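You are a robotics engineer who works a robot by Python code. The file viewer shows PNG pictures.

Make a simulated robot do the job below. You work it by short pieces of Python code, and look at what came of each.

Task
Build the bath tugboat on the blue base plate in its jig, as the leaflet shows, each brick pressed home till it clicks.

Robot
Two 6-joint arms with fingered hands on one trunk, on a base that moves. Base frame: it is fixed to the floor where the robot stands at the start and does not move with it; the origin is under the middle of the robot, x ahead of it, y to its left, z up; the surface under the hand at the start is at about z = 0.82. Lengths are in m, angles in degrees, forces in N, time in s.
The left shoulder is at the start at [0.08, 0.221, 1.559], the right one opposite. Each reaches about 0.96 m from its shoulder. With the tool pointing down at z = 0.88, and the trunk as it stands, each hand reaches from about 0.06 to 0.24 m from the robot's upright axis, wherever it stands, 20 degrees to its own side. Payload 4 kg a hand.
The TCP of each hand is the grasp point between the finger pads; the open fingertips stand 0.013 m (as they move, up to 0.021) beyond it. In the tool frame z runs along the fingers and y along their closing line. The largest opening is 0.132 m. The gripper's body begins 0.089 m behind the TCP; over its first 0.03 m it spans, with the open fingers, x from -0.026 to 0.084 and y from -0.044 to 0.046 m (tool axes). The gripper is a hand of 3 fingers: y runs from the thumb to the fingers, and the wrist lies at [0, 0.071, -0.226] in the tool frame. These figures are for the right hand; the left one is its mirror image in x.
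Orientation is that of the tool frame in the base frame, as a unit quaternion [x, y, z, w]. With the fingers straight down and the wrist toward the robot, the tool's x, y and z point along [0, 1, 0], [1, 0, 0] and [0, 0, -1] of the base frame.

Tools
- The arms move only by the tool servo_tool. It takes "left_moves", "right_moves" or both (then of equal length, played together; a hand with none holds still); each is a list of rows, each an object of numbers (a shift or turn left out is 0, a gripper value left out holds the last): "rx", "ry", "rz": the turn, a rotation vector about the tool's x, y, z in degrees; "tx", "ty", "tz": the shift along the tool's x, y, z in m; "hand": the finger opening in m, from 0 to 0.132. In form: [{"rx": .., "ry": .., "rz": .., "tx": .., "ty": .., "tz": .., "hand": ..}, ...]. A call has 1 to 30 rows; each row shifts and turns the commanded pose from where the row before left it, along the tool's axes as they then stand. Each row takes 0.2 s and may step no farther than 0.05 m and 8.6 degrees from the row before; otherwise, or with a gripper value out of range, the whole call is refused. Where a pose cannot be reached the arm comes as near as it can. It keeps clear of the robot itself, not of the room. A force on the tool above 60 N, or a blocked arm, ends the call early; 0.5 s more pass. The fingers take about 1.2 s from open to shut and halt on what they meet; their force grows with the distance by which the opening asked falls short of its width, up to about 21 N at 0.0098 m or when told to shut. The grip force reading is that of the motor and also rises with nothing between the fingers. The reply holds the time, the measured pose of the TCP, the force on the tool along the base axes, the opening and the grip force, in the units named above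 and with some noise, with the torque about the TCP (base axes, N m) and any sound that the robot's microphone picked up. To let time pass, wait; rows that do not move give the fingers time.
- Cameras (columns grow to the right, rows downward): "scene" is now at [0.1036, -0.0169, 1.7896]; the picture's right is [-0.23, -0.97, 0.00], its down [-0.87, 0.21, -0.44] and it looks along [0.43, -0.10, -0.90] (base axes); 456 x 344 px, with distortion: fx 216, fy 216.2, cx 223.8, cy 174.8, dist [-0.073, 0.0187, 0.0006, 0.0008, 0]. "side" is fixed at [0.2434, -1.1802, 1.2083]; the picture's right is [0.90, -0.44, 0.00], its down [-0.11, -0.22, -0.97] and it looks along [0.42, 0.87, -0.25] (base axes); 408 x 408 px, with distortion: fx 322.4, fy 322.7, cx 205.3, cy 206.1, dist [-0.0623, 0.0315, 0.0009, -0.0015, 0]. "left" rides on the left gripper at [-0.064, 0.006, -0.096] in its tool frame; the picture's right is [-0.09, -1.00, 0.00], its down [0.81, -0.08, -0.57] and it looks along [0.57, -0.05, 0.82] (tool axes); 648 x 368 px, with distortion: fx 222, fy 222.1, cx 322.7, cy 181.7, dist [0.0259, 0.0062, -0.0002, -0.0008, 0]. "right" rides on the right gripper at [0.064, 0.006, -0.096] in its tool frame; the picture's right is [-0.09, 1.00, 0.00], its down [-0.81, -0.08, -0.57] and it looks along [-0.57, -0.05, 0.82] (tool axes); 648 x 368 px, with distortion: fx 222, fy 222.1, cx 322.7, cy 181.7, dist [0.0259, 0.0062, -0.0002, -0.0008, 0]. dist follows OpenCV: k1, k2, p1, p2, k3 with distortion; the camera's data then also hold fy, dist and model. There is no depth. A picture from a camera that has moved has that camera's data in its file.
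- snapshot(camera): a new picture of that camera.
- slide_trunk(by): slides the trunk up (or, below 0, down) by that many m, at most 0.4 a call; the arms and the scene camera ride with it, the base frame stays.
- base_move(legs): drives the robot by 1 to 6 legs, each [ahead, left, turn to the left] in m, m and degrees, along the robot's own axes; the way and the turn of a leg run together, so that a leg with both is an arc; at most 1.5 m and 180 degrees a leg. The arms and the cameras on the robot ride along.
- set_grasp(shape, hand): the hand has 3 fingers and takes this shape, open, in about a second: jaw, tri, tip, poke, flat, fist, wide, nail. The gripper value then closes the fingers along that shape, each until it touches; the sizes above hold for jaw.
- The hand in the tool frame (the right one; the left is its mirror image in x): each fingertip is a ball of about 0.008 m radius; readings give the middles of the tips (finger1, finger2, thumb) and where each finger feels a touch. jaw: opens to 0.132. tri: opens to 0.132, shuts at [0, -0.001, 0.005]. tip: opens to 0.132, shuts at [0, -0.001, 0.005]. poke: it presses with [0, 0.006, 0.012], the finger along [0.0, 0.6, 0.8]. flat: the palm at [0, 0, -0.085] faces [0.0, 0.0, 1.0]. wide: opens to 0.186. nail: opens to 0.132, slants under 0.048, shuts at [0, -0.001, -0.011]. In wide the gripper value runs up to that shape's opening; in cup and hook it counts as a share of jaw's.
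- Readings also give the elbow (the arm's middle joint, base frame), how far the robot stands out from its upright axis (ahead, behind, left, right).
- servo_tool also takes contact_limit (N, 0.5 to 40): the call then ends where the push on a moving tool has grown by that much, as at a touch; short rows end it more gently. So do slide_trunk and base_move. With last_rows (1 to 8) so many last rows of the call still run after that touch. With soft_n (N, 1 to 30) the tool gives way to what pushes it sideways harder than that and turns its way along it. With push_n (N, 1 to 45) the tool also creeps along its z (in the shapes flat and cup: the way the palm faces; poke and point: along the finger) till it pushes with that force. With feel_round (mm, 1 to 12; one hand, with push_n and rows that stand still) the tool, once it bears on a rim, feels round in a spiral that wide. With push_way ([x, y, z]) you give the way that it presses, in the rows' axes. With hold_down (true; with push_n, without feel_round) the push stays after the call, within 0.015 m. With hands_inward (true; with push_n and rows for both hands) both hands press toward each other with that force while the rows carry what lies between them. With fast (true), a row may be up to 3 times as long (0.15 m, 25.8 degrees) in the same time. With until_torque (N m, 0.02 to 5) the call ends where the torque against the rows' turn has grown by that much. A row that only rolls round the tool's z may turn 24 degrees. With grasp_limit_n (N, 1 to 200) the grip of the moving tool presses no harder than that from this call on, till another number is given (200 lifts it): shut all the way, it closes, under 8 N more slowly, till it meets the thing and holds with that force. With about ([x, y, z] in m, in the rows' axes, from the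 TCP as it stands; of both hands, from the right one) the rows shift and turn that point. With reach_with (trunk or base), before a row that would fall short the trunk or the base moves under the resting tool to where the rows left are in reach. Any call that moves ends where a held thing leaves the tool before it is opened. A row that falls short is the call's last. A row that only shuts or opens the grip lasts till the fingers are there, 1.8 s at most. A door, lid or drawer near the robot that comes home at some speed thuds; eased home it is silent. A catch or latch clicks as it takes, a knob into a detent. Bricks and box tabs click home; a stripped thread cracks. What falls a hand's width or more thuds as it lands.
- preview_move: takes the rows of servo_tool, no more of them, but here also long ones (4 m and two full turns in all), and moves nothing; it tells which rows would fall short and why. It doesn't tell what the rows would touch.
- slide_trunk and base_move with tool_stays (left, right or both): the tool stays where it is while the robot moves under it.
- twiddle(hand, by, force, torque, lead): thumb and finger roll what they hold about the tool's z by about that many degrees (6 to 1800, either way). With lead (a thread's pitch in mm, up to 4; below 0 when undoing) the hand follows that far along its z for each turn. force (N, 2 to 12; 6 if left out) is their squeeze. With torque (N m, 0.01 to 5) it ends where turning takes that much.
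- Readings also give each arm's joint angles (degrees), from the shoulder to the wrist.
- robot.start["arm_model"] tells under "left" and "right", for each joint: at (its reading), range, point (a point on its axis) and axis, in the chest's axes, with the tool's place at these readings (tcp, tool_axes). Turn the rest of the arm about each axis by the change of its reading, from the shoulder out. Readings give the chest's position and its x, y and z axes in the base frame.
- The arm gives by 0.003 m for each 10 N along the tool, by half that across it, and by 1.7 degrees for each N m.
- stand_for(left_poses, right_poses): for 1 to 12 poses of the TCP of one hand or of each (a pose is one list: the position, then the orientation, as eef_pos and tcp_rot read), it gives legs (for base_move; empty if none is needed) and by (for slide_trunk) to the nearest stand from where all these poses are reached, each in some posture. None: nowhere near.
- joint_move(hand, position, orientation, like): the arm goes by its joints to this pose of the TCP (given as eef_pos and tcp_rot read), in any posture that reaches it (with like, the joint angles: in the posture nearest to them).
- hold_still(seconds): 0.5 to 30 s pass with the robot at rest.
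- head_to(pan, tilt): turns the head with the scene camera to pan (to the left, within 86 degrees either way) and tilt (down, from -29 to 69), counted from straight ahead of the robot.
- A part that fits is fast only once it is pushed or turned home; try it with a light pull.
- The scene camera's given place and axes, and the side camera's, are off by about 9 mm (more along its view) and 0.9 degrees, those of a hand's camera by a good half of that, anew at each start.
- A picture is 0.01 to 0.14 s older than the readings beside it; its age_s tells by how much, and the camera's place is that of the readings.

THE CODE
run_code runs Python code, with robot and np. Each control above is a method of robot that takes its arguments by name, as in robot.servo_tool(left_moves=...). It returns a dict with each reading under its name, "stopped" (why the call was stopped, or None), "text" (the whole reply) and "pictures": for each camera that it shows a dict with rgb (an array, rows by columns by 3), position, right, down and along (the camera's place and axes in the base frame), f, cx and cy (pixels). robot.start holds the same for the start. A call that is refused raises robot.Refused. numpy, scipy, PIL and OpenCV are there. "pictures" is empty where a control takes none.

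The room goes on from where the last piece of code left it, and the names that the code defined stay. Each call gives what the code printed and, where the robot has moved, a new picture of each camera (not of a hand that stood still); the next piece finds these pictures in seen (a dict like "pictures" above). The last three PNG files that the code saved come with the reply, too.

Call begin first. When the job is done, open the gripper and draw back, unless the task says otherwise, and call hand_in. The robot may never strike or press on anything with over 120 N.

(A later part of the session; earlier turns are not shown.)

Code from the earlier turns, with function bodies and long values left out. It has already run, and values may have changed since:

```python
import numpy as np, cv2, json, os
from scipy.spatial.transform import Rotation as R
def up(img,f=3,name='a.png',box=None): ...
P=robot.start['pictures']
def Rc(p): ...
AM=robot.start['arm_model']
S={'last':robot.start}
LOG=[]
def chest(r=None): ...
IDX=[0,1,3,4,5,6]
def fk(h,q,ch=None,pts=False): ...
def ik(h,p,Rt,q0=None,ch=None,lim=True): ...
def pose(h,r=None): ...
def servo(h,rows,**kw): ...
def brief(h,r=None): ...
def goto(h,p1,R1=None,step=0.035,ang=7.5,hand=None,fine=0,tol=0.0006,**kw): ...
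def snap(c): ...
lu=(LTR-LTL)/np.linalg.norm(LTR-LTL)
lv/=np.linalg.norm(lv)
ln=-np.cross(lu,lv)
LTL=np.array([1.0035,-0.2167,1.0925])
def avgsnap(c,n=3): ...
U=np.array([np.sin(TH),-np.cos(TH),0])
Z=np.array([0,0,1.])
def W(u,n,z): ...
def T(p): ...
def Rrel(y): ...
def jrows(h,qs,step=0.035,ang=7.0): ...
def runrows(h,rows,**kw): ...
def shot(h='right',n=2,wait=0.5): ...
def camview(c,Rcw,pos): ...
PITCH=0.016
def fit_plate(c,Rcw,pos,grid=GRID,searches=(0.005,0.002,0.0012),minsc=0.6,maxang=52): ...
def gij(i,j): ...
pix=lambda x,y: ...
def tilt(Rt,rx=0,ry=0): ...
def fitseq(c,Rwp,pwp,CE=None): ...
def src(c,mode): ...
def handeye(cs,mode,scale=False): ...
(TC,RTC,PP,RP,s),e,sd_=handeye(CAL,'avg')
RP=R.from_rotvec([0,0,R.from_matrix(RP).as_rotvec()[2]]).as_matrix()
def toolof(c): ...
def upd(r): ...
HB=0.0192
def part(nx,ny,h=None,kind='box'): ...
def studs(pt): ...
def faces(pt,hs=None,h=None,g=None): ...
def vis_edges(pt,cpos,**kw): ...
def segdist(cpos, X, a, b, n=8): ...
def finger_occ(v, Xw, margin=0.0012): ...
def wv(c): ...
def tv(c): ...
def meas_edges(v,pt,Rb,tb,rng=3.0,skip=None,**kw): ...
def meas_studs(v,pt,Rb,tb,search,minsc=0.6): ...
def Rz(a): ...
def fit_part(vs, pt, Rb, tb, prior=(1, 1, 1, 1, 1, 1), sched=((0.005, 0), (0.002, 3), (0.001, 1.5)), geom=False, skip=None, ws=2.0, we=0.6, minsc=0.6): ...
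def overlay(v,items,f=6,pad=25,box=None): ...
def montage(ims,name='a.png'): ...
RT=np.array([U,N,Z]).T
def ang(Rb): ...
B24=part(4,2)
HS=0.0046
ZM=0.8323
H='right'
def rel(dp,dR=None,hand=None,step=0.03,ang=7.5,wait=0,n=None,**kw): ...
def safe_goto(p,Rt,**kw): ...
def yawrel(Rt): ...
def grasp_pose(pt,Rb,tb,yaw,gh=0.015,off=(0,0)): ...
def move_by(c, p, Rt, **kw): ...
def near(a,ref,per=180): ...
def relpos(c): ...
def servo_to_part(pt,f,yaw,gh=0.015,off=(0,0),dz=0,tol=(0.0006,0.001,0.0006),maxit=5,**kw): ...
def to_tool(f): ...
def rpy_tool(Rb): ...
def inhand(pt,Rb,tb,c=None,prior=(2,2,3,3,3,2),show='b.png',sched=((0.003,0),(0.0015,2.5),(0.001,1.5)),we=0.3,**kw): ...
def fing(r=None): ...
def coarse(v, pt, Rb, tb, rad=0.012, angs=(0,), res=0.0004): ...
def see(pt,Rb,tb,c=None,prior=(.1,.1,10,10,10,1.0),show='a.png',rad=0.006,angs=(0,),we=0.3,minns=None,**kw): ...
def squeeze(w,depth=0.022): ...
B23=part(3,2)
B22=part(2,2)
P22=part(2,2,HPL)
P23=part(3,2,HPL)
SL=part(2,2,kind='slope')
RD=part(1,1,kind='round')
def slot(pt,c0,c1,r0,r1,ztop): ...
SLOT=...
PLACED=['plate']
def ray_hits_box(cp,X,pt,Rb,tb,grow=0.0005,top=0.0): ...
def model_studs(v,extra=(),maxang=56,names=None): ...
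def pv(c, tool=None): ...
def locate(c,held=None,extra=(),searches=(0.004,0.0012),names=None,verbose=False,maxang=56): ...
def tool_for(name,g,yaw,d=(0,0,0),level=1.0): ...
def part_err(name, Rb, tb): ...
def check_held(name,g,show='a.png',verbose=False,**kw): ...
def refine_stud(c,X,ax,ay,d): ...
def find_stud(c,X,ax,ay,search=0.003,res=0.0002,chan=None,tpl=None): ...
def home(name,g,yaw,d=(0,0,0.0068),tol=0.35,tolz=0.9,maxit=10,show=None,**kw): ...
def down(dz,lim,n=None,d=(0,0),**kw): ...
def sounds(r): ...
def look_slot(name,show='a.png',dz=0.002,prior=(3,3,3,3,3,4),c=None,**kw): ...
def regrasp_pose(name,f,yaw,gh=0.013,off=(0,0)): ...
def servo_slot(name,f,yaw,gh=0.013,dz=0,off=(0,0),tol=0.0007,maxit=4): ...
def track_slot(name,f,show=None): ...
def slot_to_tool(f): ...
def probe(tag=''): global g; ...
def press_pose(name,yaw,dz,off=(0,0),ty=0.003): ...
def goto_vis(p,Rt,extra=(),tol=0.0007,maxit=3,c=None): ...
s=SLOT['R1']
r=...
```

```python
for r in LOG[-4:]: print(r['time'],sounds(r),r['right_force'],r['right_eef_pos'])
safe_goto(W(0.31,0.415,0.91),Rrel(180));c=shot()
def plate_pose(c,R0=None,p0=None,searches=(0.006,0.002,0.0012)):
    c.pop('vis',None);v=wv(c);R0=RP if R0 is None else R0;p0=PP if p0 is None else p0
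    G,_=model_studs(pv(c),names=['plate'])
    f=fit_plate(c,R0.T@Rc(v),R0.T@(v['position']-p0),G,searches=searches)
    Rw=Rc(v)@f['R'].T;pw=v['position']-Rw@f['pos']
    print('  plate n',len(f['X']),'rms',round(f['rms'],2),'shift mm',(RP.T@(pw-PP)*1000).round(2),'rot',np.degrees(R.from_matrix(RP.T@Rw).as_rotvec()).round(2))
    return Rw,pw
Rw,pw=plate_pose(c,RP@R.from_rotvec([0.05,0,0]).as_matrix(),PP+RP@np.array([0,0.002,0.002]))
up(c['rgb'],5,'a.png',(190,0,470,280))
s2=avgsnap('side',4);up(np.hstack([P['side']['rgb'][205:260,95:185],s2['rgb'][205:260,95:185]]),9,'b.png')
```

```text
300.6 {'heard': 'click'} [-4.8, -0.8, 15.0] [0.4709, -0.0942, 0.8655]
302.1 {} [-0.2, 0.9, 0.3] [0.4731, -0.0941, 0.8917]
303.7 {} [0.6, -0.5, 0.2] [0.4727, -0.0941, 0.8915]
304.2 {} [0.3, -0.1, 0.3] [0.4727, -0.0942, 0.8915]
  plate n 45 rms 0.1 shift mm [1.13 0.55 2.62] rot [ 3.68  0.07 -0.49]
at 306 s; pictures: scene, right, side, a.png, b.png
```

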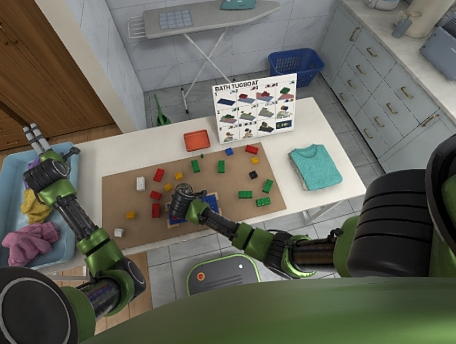

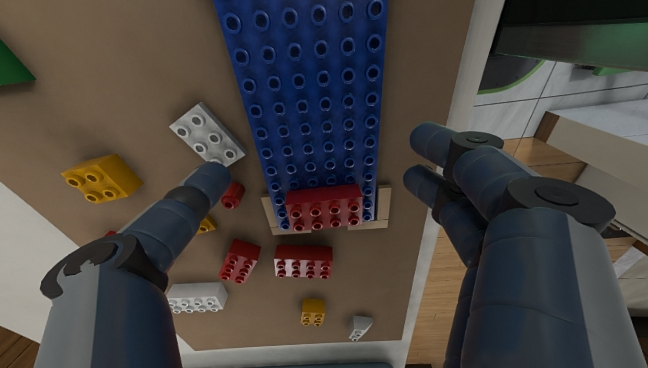

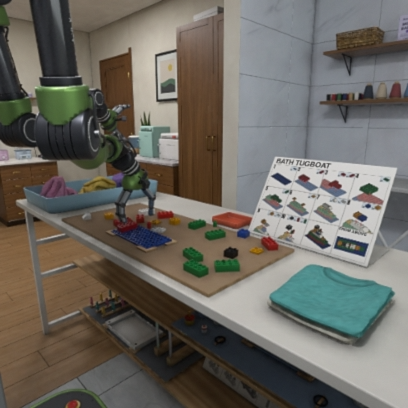

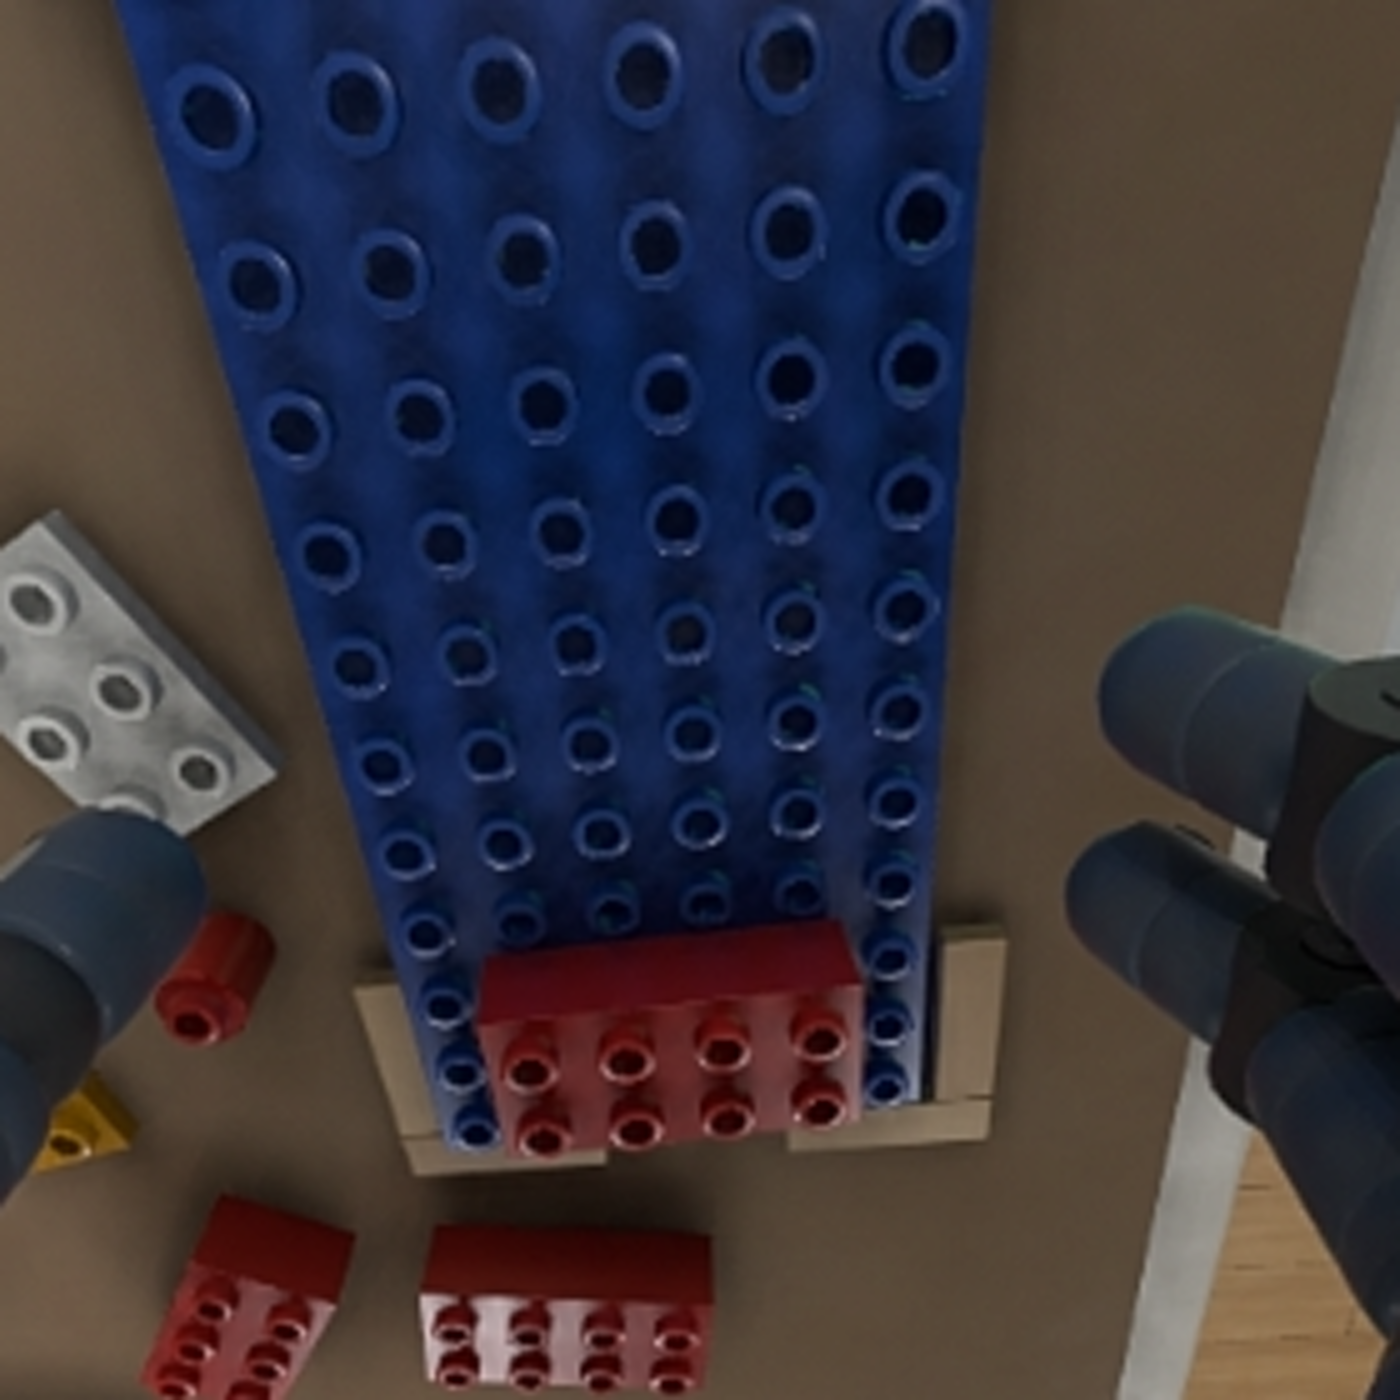

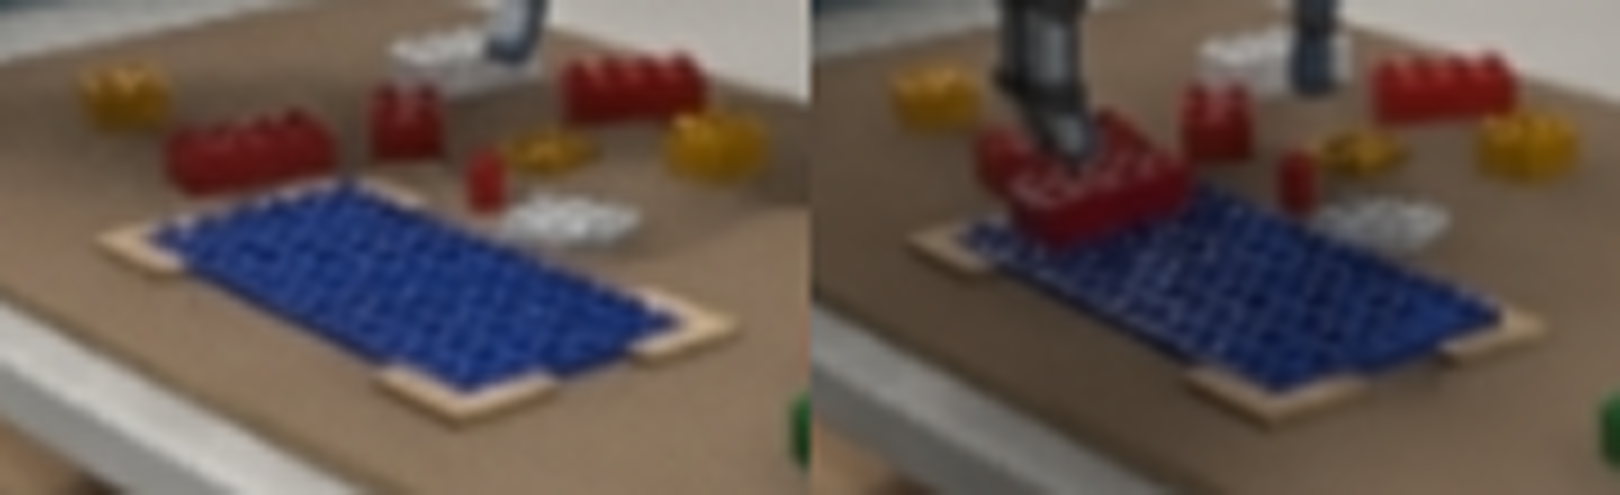

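```python
s=SLOT['R1'];face=pw+Rw@(s['t']+[0,0.0319,-HS-0.006])
Rt=RP@RT.T@Rrel(180)
p=face+RP[:,1]*(0.008+0.003)-Rt@np.array([0,-0.0545,0.0045])
safe_goto(p+Z*0.03,Rt);c=shot();Rw,pw=plate_pose(c,Rw,pw)
face=pw+Rw@(s['t']+[0,0.0319,-HS-0.006]);p=face+RP[:,1]*(0.008+0.003)-Rt@np.array([0,-0.0545,0.0045])
r=move_by(c,p,Rt,contact_limit=2);brief(H)
for i in range(9):
    c=shot();Rw,pw=plate_pose(c,Rw,pw);p0,R0=toolof(c);face=pw+Rw@(s['t']+[0,0.0319,-HS-0.006])
    print(i,'gap mm',round(((p0+R0@np.array([0,-0.0545,0.0045])-face)@RP[:,1]-0.008)*1000,1),S['last']['right_mean force'])
    if abs(np.degrees(R.from_matrix(RP.T@Rw).as_rotvec()[0]))<1.0 or (RP.T@(pw-PP))[1]<-0.0015: break
    rel([0,0.001,0],contact_limit=2)
```

```text
plate n 21 rms 0.21 shift mm [ 0.78 -0.08  2.08] rot [ 3.68  0.31 -0.49]
t=309.2 right p=[ 0.4606 -0.0988  0.8597] yaw=-162.4 z=[ 0.004 -0.005 -1.   ] F=[0.9, 0.5, 1.2] T=[0.02, -0.04, 0.01] open=0.0894 gf=0.0 stop=None | right joints allow a turn about the tool's z of: [90.0, -40.0]
  plate n 20 rms 0.15 shift mm [0.83 0.78 3.04] rot [ 3.43  0.1  -0.5 ]
0 gap mm 3.6 [-0.4, 0.17, 1.27]
  plate n 21 rms 0.17 shift mm [0.28 0.26 1.99] rot [ 3.54  0.22 -0.43]
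1 gap mm 2.3 [-0.09, -0.81, 1.76]
  plate n 20 rms 0.12 shift mm [0.84 0.13 2.29] rot [ 3.52  0.14 -0.45]
2 gap mm 1.6 [-0.14, 0.94, 1.6]
  plate n 19 rms 0.13 shift mm [-0.14  0.15  2.58] rot [ 3.62  0.15 -0.47]
3 gap mm 0.4 [-0.05, 0.4, 0.21]
  plate n 20 rms 0.12 shift mm [ 0.04 -1.02  2.47] rot [ 3.7   0.23 -0.42]
4 gap mm -0.7 [-0.16, 0.31, 0.37]
  plate n 20 rms 0.14 shift mm [ 0.31 -1.25  2.37] rot [ 3.47  0.04 -0.37]
5 gap mm -0.8 [0.27, -0.18, 0.24]
  plate n 21 rms 0.18 shift mm [ 1.56 -0.82 -0.2 ] rot [0.08 0.18 0.05]
6 gap mm -1.8 [0.28, 0.52, 0.58]
at 316 s; pictures: scene, right, side
```

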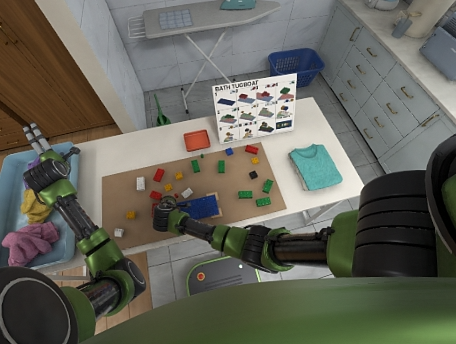

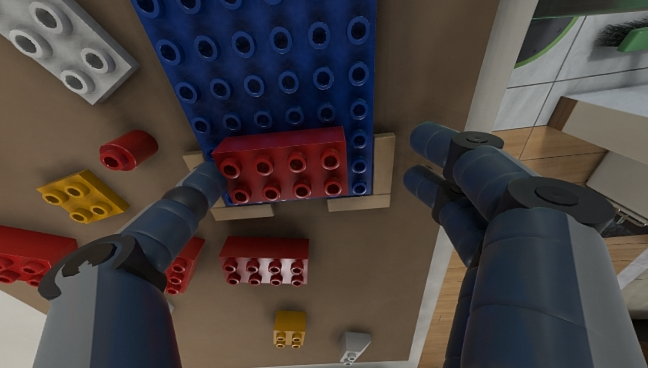

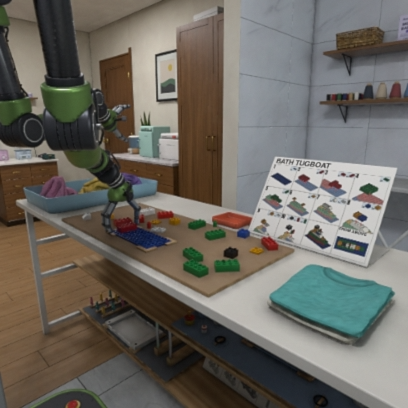

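```python
rel([0,-0.005,0]);rel([0,0,-0.04],step=0.01)
safe_goto(W(0.36,0.415,0.92),Rrel(180));c=shot();Rw,pw=plate_pose(c)
up(c['rgb'],5,'a.png',(190,0,470,280))
r=upd(robot.set_grasp(shape='poke',hand='right'));print(r['right_fingertips'],r['right_opening']);upd(robot.hold_still(seconds=1));print(S['last']['right_fingertips'])
up(snap(H)['rgb'],2,'b.png')
c=shot();plate_pose(c)
f=look_slot('R1',dz=0,show=None,c=c) if False else None
```

```text
plate n 63 rms 0.09 shift mm [ 0.4  -0.32 -0.23] rot [0.06 0.08 0.04]
[[0.0126, 0.0135, -0.02], [-0.0126, 0.0126, -0.0196], [-0.0002, 0.0252, -0.0117]] 0.0
[[0.0118, 0.0128, -0.0206], [-0.0115, 0.013, -0.0215], [0.0001, 0.0257, -0.0131]]
  plate n 42 rms 0.08 shift mm [ 0.31 -0.3  -0.34] rot [0.22 0.01 0.04]
at 323 s; pictures: scene, right, side, a.png, b.png
```

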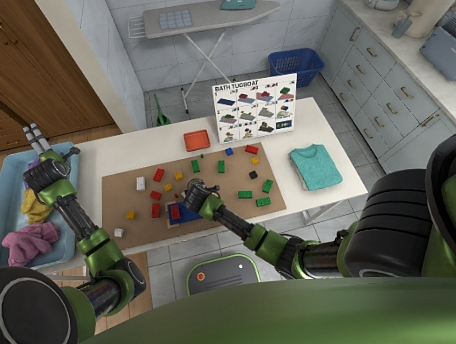

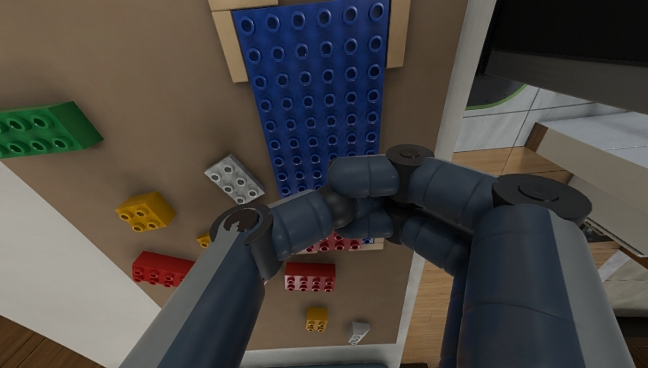

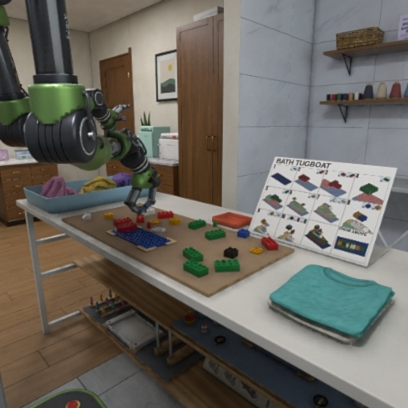

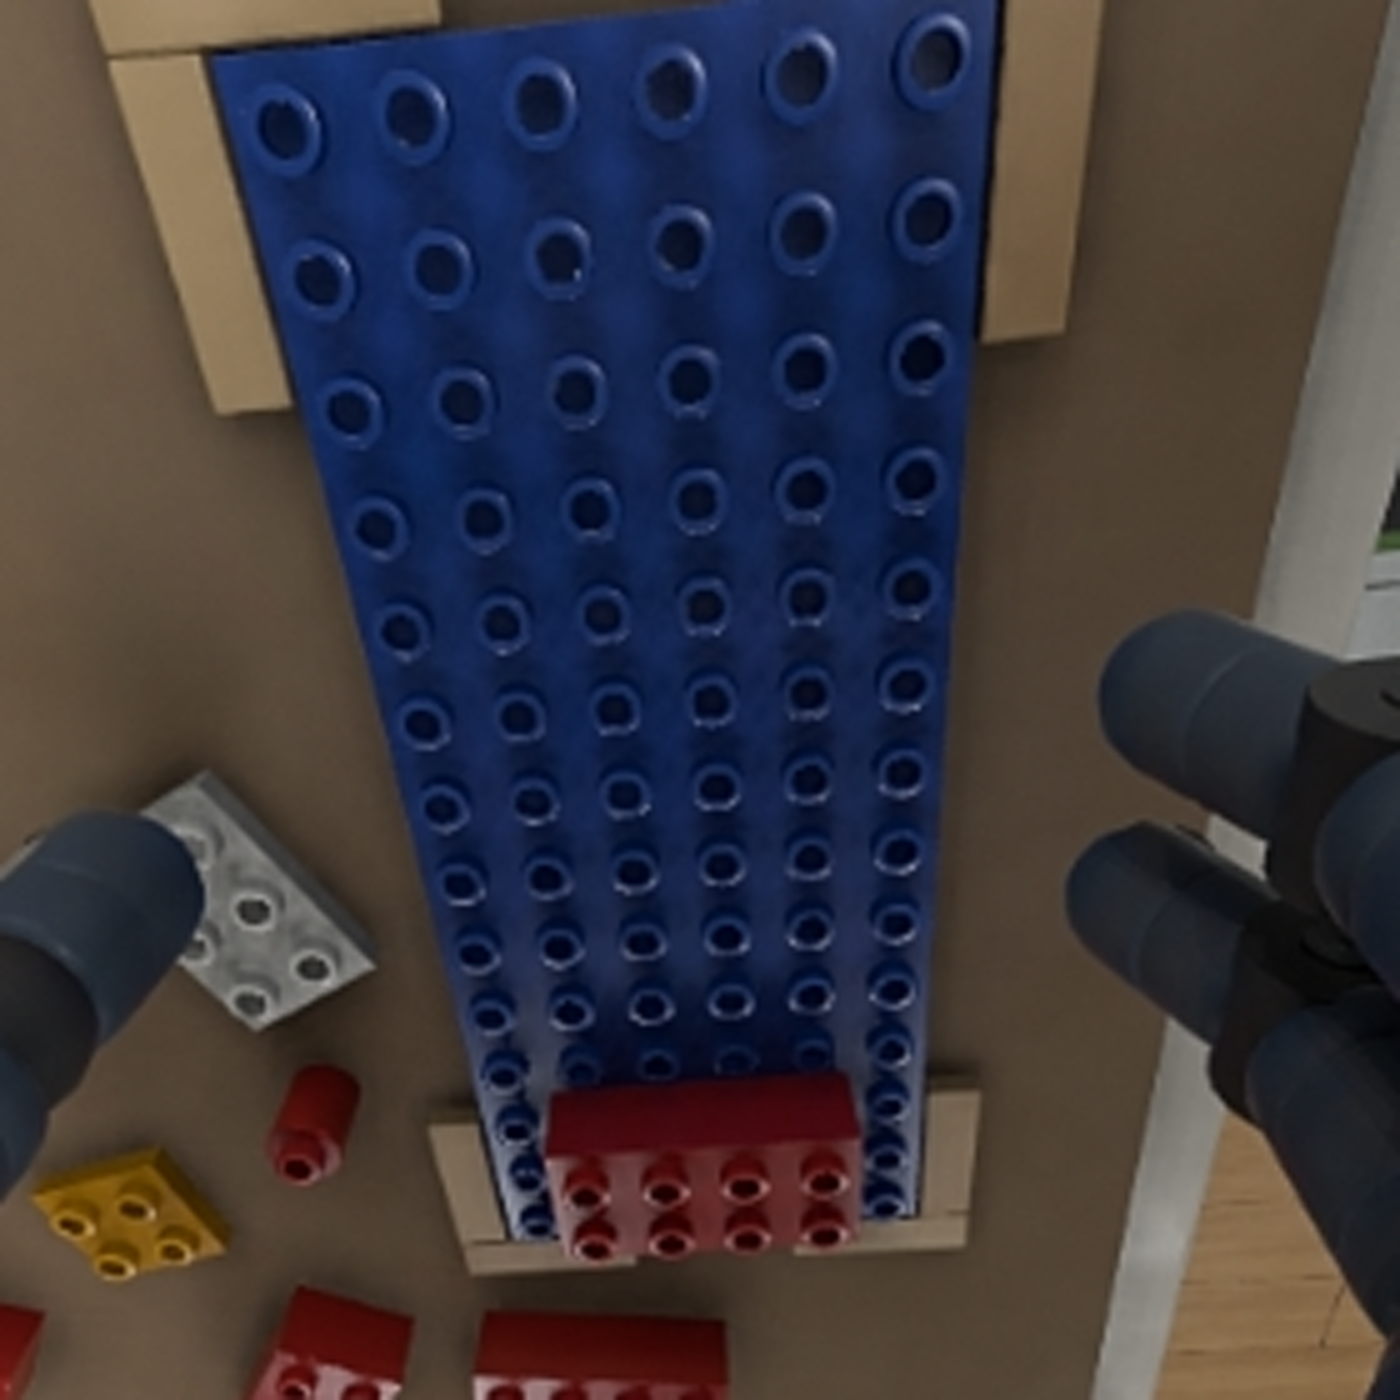

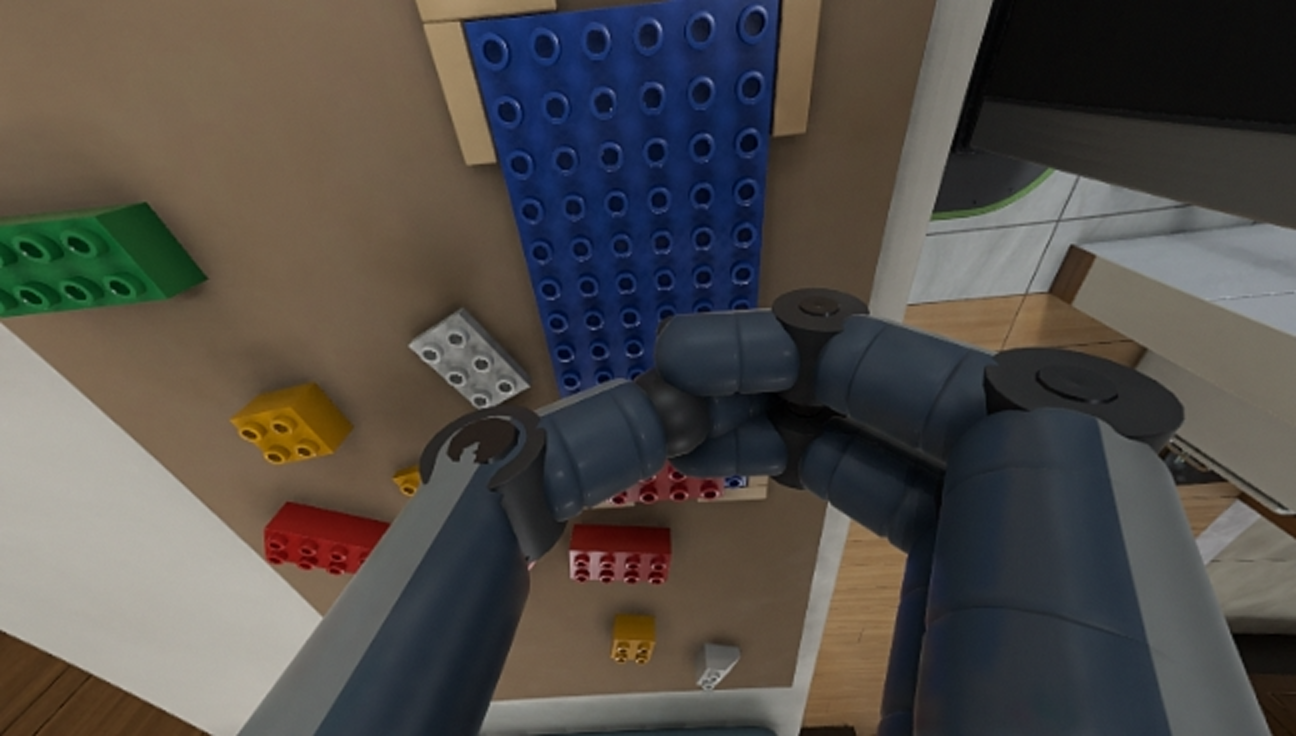

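```python
upd(robot.set_grasp(shape='jaw',hand='right'));safe_goto(W(0.27,0.415,0.895),Rrel(180));f=look_slot('R1',dz=0,show=None)
LOOSE=dict(A=(B24,0.152,0.451,83),B=(B24,0.184,0.630,60),D=(B24,0.677,0.663,-35),r23=(B23,0.158,0.526,-35),ga=(B24,0.370,0.638,90),gb=(B24,0.497,0.603,78),gc=(B24,0.574,0.429,-12),gd=(B24,0.690,0.446,50),ge=(B24,0.644,0.375,0),
 p1=(P22,0.222,0.551,10),p2=(P22,0.672,0.595,2),y1=(B22,0.280,0.603,7),y2=(B22,0.034,0.456,-12),w4=(B24,0.089,0.603,90),ws=(SL,-0.023,0.387,-20),wp=(P23,0.307,0.501,27),bl=(B22,0.558,0.680,8),bk=(B22,0.639,0.520,12),rr=(RD,0.253,0.500,0),rg=(RD,0.414,0.686,0))
def margin(q):
    rg=np.array(AM['right']['range'])[IDX];q=np.array(q)[IDX];m=np.minimum(q-rg[:,0],rg[:,1]-q);m[2]-=8;return min(m.min(),abs(q[4])-15)
def reach(u,n,yaw,dz=0,du=0,zs=(0.845,0.91)):
    cp,cR=chest();ch=(np.array([cp[0],cp[1],1.558+dz])+U*du,cR);az=np.degrees(np.arctan2((0.6+du)-u,n-0.08));rel_=(yaw-az+180)%360-180
    q=[-az,10,0,70,-30*np.sign(rel_),-80,-rel_*0.85];m=99
    for z in zs:
        q,e=ik('right',W(u,n,z),Rrel(yaw),q,ch);m=min(m,margin(q) if e<1 else -1)
    return round(m),round(az+rel_)
for k,(pt,u,n,a) in LOOSE.items():
    print(k,'|'.join(f"{'end' if o%180==90 else 'side'} {reach(u,n,a+o)[1]}: "+','.join(str(reach(u,n,a+o,dz)[0]) for dz in (0,-0.08,-0.16,-0.24))+' ' for o in (90,270,0,180)))
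```

```text
R1 lies mm [0.01 0.03 0.62] deg [0.01 0.37 0.05] ns 8 ne 163 rs 0.1 nloc 29
A end 173: -1,40,30,20 |end -7: -1,-1,-1,-1 |side 83: -1,-1,-1,-1 |side -97: 15,35,29,24 
B end 150: -1,-1,-1,21 |end -30: -1,-1,-1,-1 |side 60: -1,-1,-1,-1 |side -120: -1,-1,23,19 
D end 55: -1,-1,2,-1 |end -125: -1,32,28,19 |side -35: -1,-1,-1,-1 |side 145: 2,28,23,19 
r23 end 55: -1,-1,-1,-1 |end -125: -1,8,5,3 |side -35: -1,-1,-1,4 |side 145: -1,-1,24,14 
ga end 180: -1,22,18,14 |end 0: -1,-1,-1,-1 |side 90: -1,-1,6,-1 |side -90: -1,19,26,17 
gb end 168: 22,21,17,14 |end -12: -1,-1,-1,-1 |side 78: -1,7,-1,-1 |side -102: 23,31,21,12 
gc end 78: 10,-1,-1,-1 |end -102: 29,18,8,-1 |side -12: -1,-1,-1,-1 |side 168: 17,13,10,3 
gd end 140: 30,25,17,8 |end -40: -1,-1,-1,-1 |side 50: 6,-1,-1,-1 |side -130: 36,26,15,4 
ge end 90: 23,13,3,-1 |end -90: 12,2,-1,-1 |side 0: -1,-1,-1,-1 |side -180: 8,5,3,-5 
p1 end 100: -1,-1,3,-1 |end -80: -1,26,29,20 |side 10: -1,-1,-7,-1 |side 190: -1,30,24,20 
p2 end 92: 20,23,13,4 |end -88: -1,12,2,-1 |side 2: -1,-1,-1,-1 |side -178: 8,6,4,2 
y1 end 97: -1,-1,-1,-1 |end -83: -1,13,28,19 |side 7: -1,-1,-1,-1 |side 187: -1,25,20,16 
y2 end 78: -1,-1,-1,-1 |end -102: -1,-1,20,17 |side -12: -1,-1,-1,-1 |side 168: -1,-1,-1,27 
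w4 end 180: -1,-1,-1,-1 |end 0: -1,-1,-1,-1 |side 90: -1,-1,-1,-1 |side -90: -1,-1,-1,-1 
ws end 70: -1,-1,-1,-1 |end -110: -1,-1,1,0 |side -20: -1,-1,-1,-1 |side 160: -1,-1,-1,-1 
wp end 117: 10,13,3,-1 |end -63: 25,20,11,2 |side 27: -1,-1,-1,-1 |side 207: 4,2,0,-1 
bl end 98: -1,-1,18,9 |end -82: -1,-1,13,4 |side 8: -1,-1,-1,-1 |side -172: -1,-1,-1,-1 
bk end 102: 33,23,13,3 |end -78: 13,2,-1,-1 |side 12: -1,-1,-1,-1 |side -168: 19,15,11,8 
rr end 90: -1,2,-1,-1 |end -90: 28,40,30,20 |side 0: -1,-1,-1,-1 |side 180: 29,40,34,25 
rg end 90: -1,-1,-1,3 |end -90: -1,-1,28,18 |side 0: -1,-1,-1,-1 |side 180: -1,16,12,10
at 325 s; pictures: scene, right, side
```

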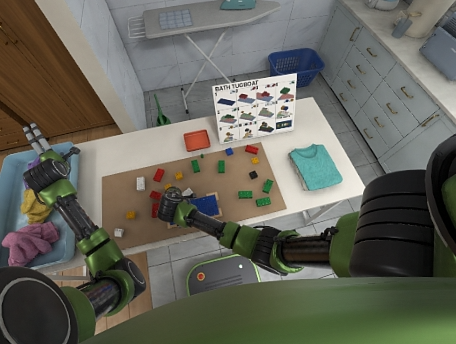

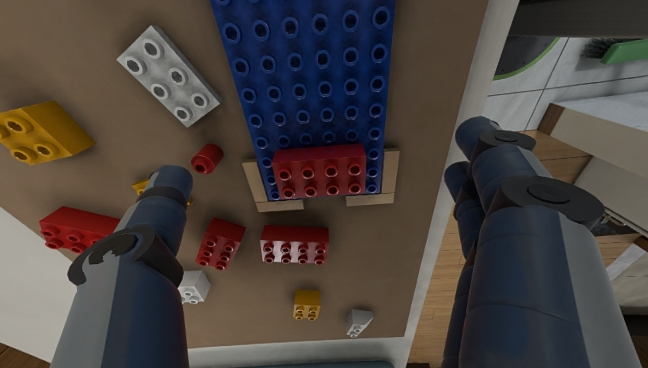

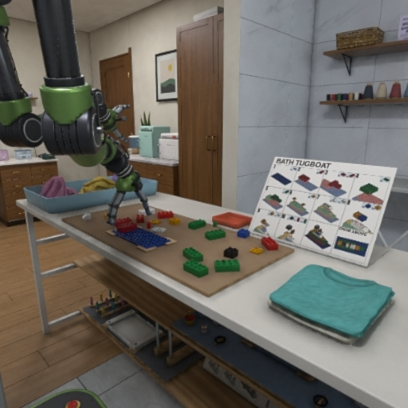

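```python
rows,pts=jrows('left',[[25,5,0,128,0,-65,0]]);rows[0]['hand']=0.03;runrows('left',rows);print(T(pose('left')[0]))
def hand_pts(p,Rt,op=None):
    op=S['last']['right_opening'] if op is None else op;y=op/2+0.017
    L=[[0.02,y,0.013],[-0.02,y,0.013],[0,-y,0.013],[0.033,0,0.022],[-0.033,0,0.022],[0,0.035,0.022],[0,-0.035,0.022],[0.09,0.02,-0.085],[0.09,-0.02,-0.085],[0,0.085,-0.04],[0,-0.085,-0.04],[0,0.14,-0.2],[0.06,0.07,-0.22],[-0.06,0.07,-0.22],[0,-0.05,-0.12]]
    return p+np.array(L)@Rt.T
def clearance(p,Rt,held=True):
    X=hand_pts(p,Rt);Tt=T(X);c=(Tt[:,2]-0.857).min()
    s_=(X-LTL)@lu;t_=(X-LTL)@lv;d_=(X-LTL)@ln;m=(s_>-0.03)&(s_<0.45)&(t_>-0.03)
    if m.any(): c=min(c,d_[m].min()-0.01)
    Xp=(X-PP)@RP
    for nme in PLACED[1:]:
        s=SLOT[nme];l=np.abs((Xp-s['t'])@s['R']);m=(l[:,0]<s['pt']['nx']*0.008+0.025)&(l[:,1]<s['pt']['ny']*0.008+0.025)
        if m.any(): c=min(c,(Xp[m,2]-s['t'][2]).min())
    return c
def ik_family(p,Rt,ch=None):
    ch=ch or chest();sh=T(ch[0]+ch[1]@np.array([0.074,-0.22,0]));t=T(p);az=np.degrees(np.arctan2(sh[0]-t[0],t[1]-sh[1]));rel_=(yawrel(Rt)-az+180)%360-180
    return ik('right',p,Rt,[-az,15,0,80,-30*np.sign(rel_),-85,-rel_*0.85],ch)
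def travel(p,Rt,minc=0.012,hand=None):
    q0=np.array(S['last']['right_joint angles']);q1,e=ik_family(p,Rt)
    if e>1: raise Exception(f'target not in reach {q1} {e}')
    best=None
    for lift in [0,8,16,24,32]:
        qm=(q0+q1)/2+np.array([0,lift*0.5,0,lift*0.5,0,0,0]);qm[5]=max(qm[5],-105)
        qs=[q0+(qm-q0)*k/12 for k in range(1,13)]+[qm+(q1-qm)*k/12 for k in range(1,13)]
        cl=[clearance(*fk('right',q)) for q in qs];c=min(cl)
        need=min(minc+0.015,cl[0]-0.002,cl[-1]-0.002)
        if best is None or c>best[0]: best=(c,qm)
        if c>=need: break
    if best[0]<minc: raise Exception(f'clearance {best[0]}')
    rows,pts=jrows('right',[best[1],q1],step=0.03,ang=6.5)
    if hand is not None: rows[0]['hand']=float(hand)
    r=runrows(H,rows)
    if r['stopped']: raise Exception(r['stopped'])
    r=goto(H,p,Rt);print('  travel rows',len(rows),'clear',round(best[0],3),'q',r['right_joint angles'],'err',np.round(np.linalg.norm(pose(H)[0]-p),4));return r
def trunk_to(dz):
    by=1.558+dz-S['last']['chest position'][2]
    if abs(by)>0.01:
        r=upd(robot.slide_trunk(by=float(by),tool_stays='right'));print('  trunk',r['chest position'],r['stopped'],T(pose(H)[0]))
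safe_goto(W(0.30,0.43,0.93),Rrel(180));trunk_to(-0.18);print(S['last']['right_joint angles'],T(S['last']['right_elbow']),T(S['last']['left_elbow']))
for du in (0,-0.08,-0.16):
    print('du',du)
    for k,(pt,u,n,a) in LOOSE.items():
        print('  ',k,' '.join(f"{'end' if o%180==90 else 'side'} {reach(u,n,a+o,-0.18,du)[::-1]}" for o in (90,270,0,180) if reach(u,n,a+o,-0.18,du)[0]>3))
```

```text
[-0.0881  0.6093  1.394 ]
  trunk [0.1198, -0.357, 1.378] None [0.2993 0.4306 0.9293]
[-47.2, 9.0, 0.0, 111.9, -28.4, -90.8, -141.4] [0.5285 0.1433 1.0156] [0.1275 0.1425 1.0093]
du 0
   A end (173, 27) side (-97, 28)
   B side (-120, 22)
   D end (-125, 26) side (145, 22)
   r23 end (-125, 5) side (-35, 12) side (145, 21)
   ga end (180, 17) side (-90, 24)
   gb end (168, 16) side (-102, 19)
   gc end (-102, 6) side (168, 9)
   gd end (140, 15) side (-130, 13)
   ge 
   p1 end (-80, 27) side (190, 23)
   p2 end (92, 11)
   y1 end (97, 4) end (-83, 26) side (187, 19)
   y2 end (-102, 19)
   w4 
   ws 
   wp end (-63, 9)
   bl end (98, 15) end (-82, 11)
   bk end (102, 10) side (-168, 10)
   rr end (-90, 27) side (180, 32)
   rg end (-90, 25) side (180, 12)
du -0.08
   A end (173, 26) side (-97, 31)
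   B end (150, 33) side (-120, 26)
   D end (55, 5) end (-125, 23) side (145, 14)
   r23 end (-125, 10) side (145, 18)
   ga end (180, 8) side (-90, 18)
   gb end (168, 7) side (-102, 13)
   gc 
   gd end (140, 8) side (-130, 7)
   ge end (90, 9) side (-180, 6)
   p1 end (-80, 20) side (190, 16)
   p2 end (92, 17) side (-178, 12)
   y1 end (-83, 19) side (187, 11)
   y2 end (-102, 22) side (168, 27)
   w4 end (180, 31) side (-90, 23)
   ws end (-110, 4) side (-20, 11) side (160, 20)
   wp 
   bl end (98, 19) end (-82, 8) side (-172, 5)
   bk end (102, 16) side (-168, 20)
   rr end (-90, 21) side (180, 25)
   rg end (90, 11) end (-90, 20)
du -0.16
   A end (173, 26) side (-97, 25)
   B end (150, 31) side (-120, 31)
   D end (-125, 23) side (145, 7)
   r23 end (-125, 17) side (145, 18)
   ga side (90, 5) side (-90, 12)
   gb side (-102, 9)
   gc 
   gd side (-130, 4)
   ge end (90, 16) side (-180, 13)
   p1 end (-80, 13) side (190, 7)
   p2 end (92, 23) side (-178, 20)
   y1 end (-83, 13)
   y2 end (-102, 25) side (168, 24)
   w4 end (180, 30) side (-90, 33)
   ws end (-110, 7) side (160, 15)
   wp end (117, 6)
   bl end (98, 24) end (-82, 6) side (-172, 14)
   bk end (102, 22) side (-168, 29)
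   rr end (-90, 14) side (180, 16)
   rg end (90, 13) end (-90, 15)
at 332 s; pictures: scene, right, left, side
```

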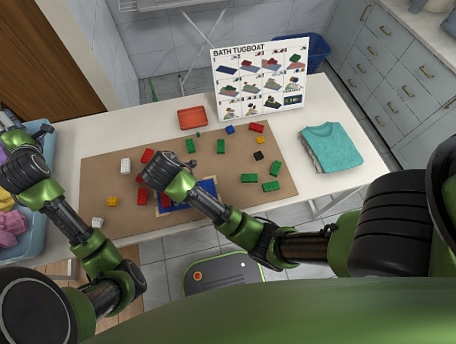

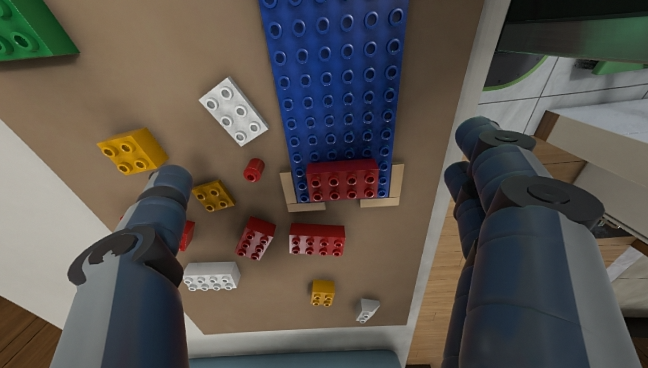

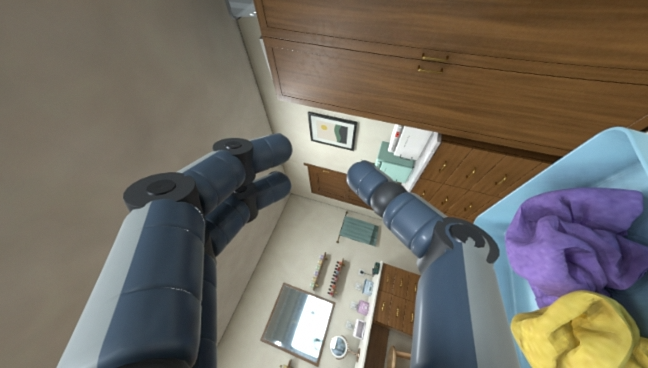

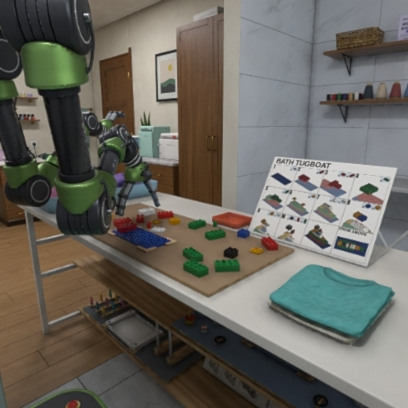

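```python
OBJ={k:dict(pt=pt,R=RT@Rz(a),t=W(u,n,ZM+pt['h']+HS)) for k,(pt,u,n,a) in LOOSE.items()}
def see_obj(k,c=None,**kw):
    o=OBJ[k];kw.setdefault('rad',0.012);kw.setdefault('angs',(-10,-5,0,5,10));f=see(o['pt'],o['R'],o['t'],c=c,**kw);o['R']=RT@Rz(ang(f['R']));o['t']=f['t'].copy();return f
def ball_gaps(k,p,Rt,op):
    out={}
    B=p+np.array([[0.012,op/2+0.008,0.005],[-0.012,op/2+0.008,0.005],[0,-op/2-0.009,0.004]])@Rt.T
    for j,o in OBJ.items():
        if j==k: continue
        l=(B-o['t'])@o['R'];hx=np.array([o['pt']['nx']*0.008,o['pt']['ny']*0.008]);d=np.c_[np.maximum(np.abs(l[:,:2])-hx,0),np.maximum(l[:,2]+HS*0.5,0)]
        gp=np.linalg.norm(d,axis=1).min()-0.008
        if gp<0.02: out[j]=round(gp*1000,1)
    return out
travel(W(0.17,0.46,0.905),Rrel(173),hand=0.09)
c=shot();fA=see_obj('A',c);f2=see_obj('r23',c,show='b.png')
p,Rt=grasp_pose(B24,fA['R'],fA['t'],near(ang(fA['R'])-90,180),0.013);print(ball_gaps('A',p,Rt,0.074),ball_gaps('A',p,Rt,0.070))
```

```text
travel rows 6 clear 0.021 q [-54.7, 26.2, 0.0, 82.5, -34.2, -87.1, -123.5] err 0.0015
  see [0.1529 0.4483 0.8558] ang 80.38 ns 8 ne 168 rs 0.09 re 0.15
  see [0.1604 0.522  0.8548] ang -33.45 ns 5 ne 121 rs 0.17 re 0.17
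{'r23': np.float64(-0.5)} {'r23': np.float64(1.4)}
at 335 s; pictures: scene, right, side, a.png, b.png
```

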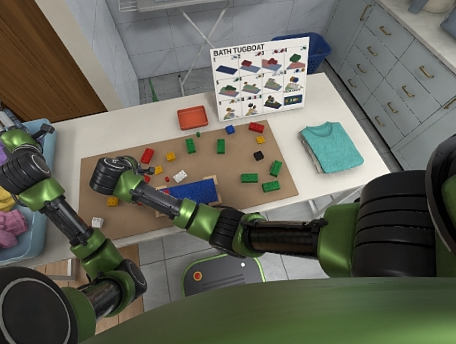

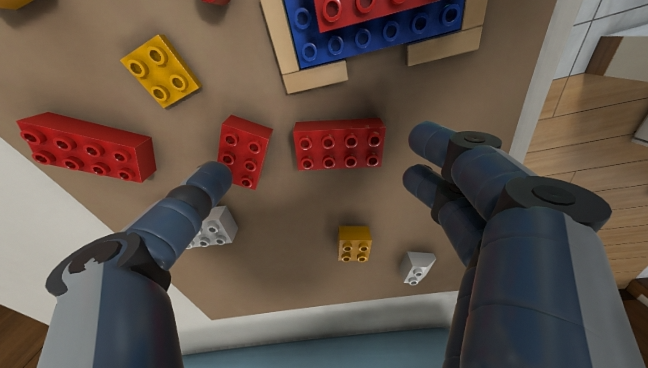

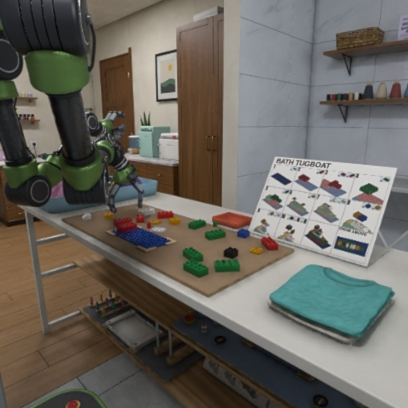

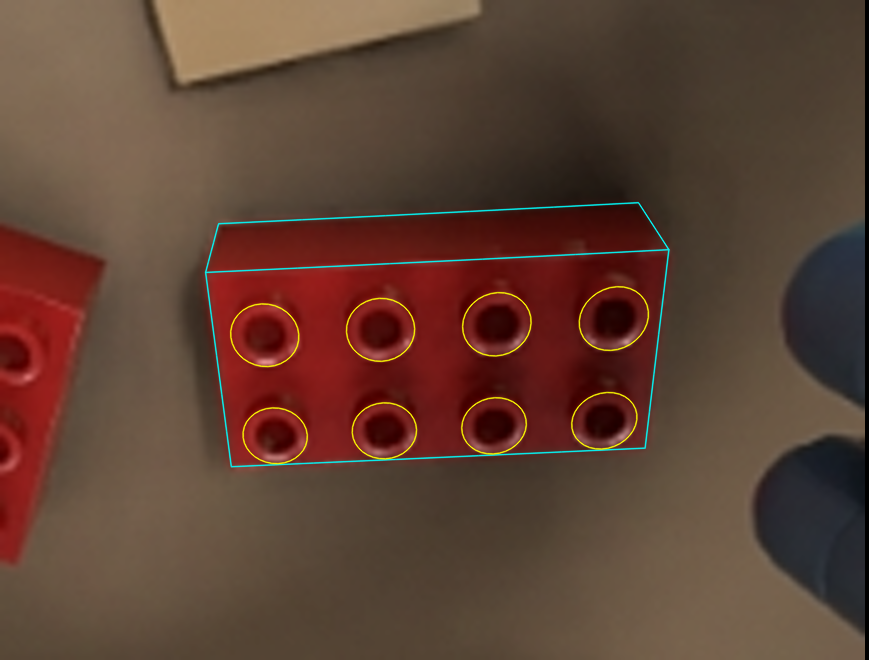

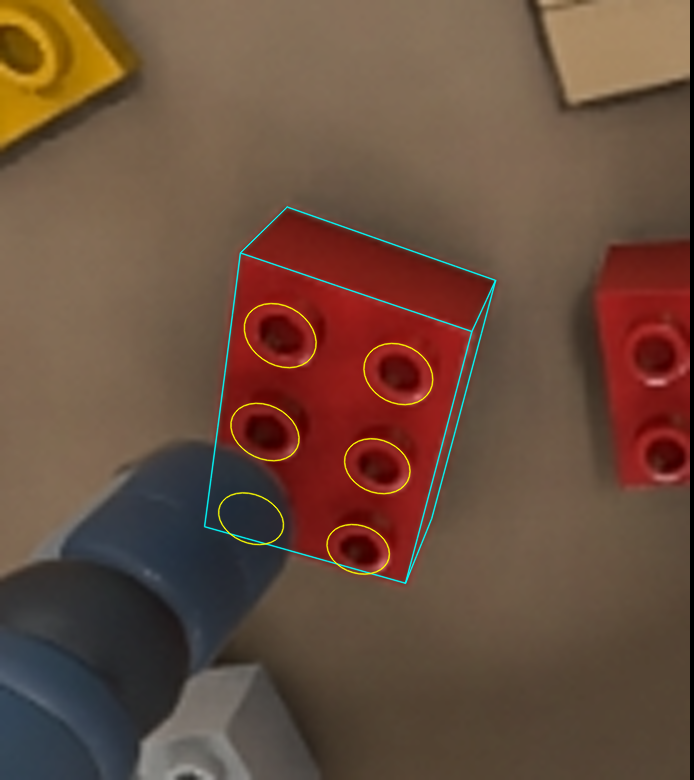

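```python
def gpose(pt,f,yaw,gh,xoff,yoff=0):
    y=near(ang(f['R']),yaw,90) if pt['kind']!='round' else yaw
    p,Rt=grasp_pose(pt,f['R'],f['t'],y,gh);return p-Rt[:,0]*xoff-Rt[:,1]*yoff,Rt
def approach(k,yaw,gh=0.013,xoff=0,clear=0.010,hover=0.028,tol=(0.0006,0.001,0.0006),travel_=True,yoff=0,**kw):
    o=OBJ[k];pt=o['pt'];y=near(ang(o['R']),yaw,90);Rt=Rrel(y)
    w=(pt['nx'] if abs(o['R'][:,0]@Rt[:,1])>0.7 else pt['ny'])*PITCH
    if travel_:
        p=o['t'].copy();p[2]=0.905;travel(p,Rt,hand=w+0.03)
    f=see_obj(k,show=None,**kw);p,Rt=gpose(pt,f,yaw,gh,xoff,yoff);print('  yaw',round(yawrel(Rt),1),'w',w,'gaps',ball_gaps(k,p,Rt,w+clear))
    move_by(f['c'],p+Z*(hover+max(0,pt['h']-gh-0.006)),Rt,hand=w+clear,wait=1);kw.pop('rad',None);kw.pop('angs',None)
    f=see_obj(k,show=None,rad=0.008,angs=(0,),**kw)
    for it in range(7):
        p,Rt=gpose(pt,f,yaw,gh,xoff,yoff);p0,R0=toolof(f['c']);d=R0.T@(p-p0);dr=np.degrees(R.from_matrix(R0.T@Rt).as_rotvec())
        print('  err mm',(d*1000).round(2),'deg',dr.round(2))
        if ((np.abs(d)<tol).all() and np.abs(dr).max()<0.5) or it==6: break
        if d[2]>0.015 and np.abs(d[:2]).max()>0.0012: p=p+Z*(d[2]-0.003)
        r=move_by(f['c'],p,Rt,contact_limit=4)
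        if r['stopped']: brief(H);raise Exception(r['stopped'])
        f=see_obj(k,show=None,rad=0.004,angs=(0,),**kw)
    f['w']=w;return f
def grab(k,f,depth=0.022,lift=0.05,show='b.png',**kw):
    pt=OBJ[k]['pt'];Rb,tb=to_tool(f);squeeze(f['w'],depth)
    r=rel([0,0,-0.012],n=3)
    c=shot();Rb,tb,s_=coarse(tv(c),pt,Rb,tb+[0,0,0.001],0.007);g=inhand(pt,Rb,tb,c=c,show=None,**kw)
    if abs(g['t'][2]-tb[2])>0.005 or g['ns']<len(studs(pt))*0.5: montage([overlay(tv(c),[(pt,g['R'],g['t'])],6,40)],show);fing();raise Exception('grasp doubtful')
    r=rel([0,0,-(lift-0.012)],step=0.012);g=inhand(pt,g['R'],g['t'],show=show,**kw);fing();OBJ.pop(k);return g
f=approach('A',170,xoff=-0.0015,clear=0.005,travel_=False)
g=grab('A',f)
```

```text
see [0.153  0.4483 0.8558] ang 80.41 ns 8 ne 169 rs 0.09 re 0.14
  yaw 170.4 w 0.064 gaps {'r23': np.float64(1.2)}
  see [0.1523 0.4484 0.8553] ang 80.31 ns 8 ne 168 rs 0.08 re 0.2
  err mm [ 0.55  0.84 26.85] deg [-0.25  0.06  0.01]
  see [0.1537 0.4478 0.8562] ang 80.37 ns 8 ne 156 rs 0.09 re 0.33
  err mm [ 1.01 -1.05 -0.89] deg [ 0.35 -0.15 -0.05]
  see [0.153  0.4479 0.8562] ang 80.38 ns 8 ne 155 rs 0.08 re 0.33
  err mm [-0.12  1.23  0.69] deg [-0.28 -0.18 -0.03]
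  see [0.1526 0.4483 0.8563] ang 80.33 ns 8 ne 156 rs 0.08 re 0.36
  err mm [ 0.17 -0.11 -0.24] deg [-0.23  0.25 -0.03]
   open 0.0529 gf 20.6 tips y [ 35.7  36.6 -33.3] z [5.  5.4 2.5] F [-1.09, -0.17, 2.14] touch [[0.0122, 0.0343, 0.0053], [-0.0119, 0.0332, 0.0051], [0.0002, -0.0301, 0.003]]
  inhand mm [-1.32  1.98 -5.69] rpy [  1.59  -0.49 -89.69] ns 8 ne 116 rs 0.08 re 0.14 sd [0.24 0.21 0.15 0.08 0.03 0.11]
  inhand mm [-1.35  1.98 -5.68] rpy [  1.67  -0.55 -89.63] ns 8 ne 116 rs 0.1 re 0.15 sd [0.25 0.21 0.15 0.08 0.03 0.12]
   open 0.0524 gf 20.7 tips y [ 34.8  34.8 -33.3] z [4.9 5.2 2.5] F [0.01, 0.07, -0.2] touch [[0.0123, 0.033, 0.0053], [-0.0115, 0.0331, 0.005], [-0.0002, -0.0296, 0.0026]]
at 348 s; pictures: scene, right, side, b.png
```

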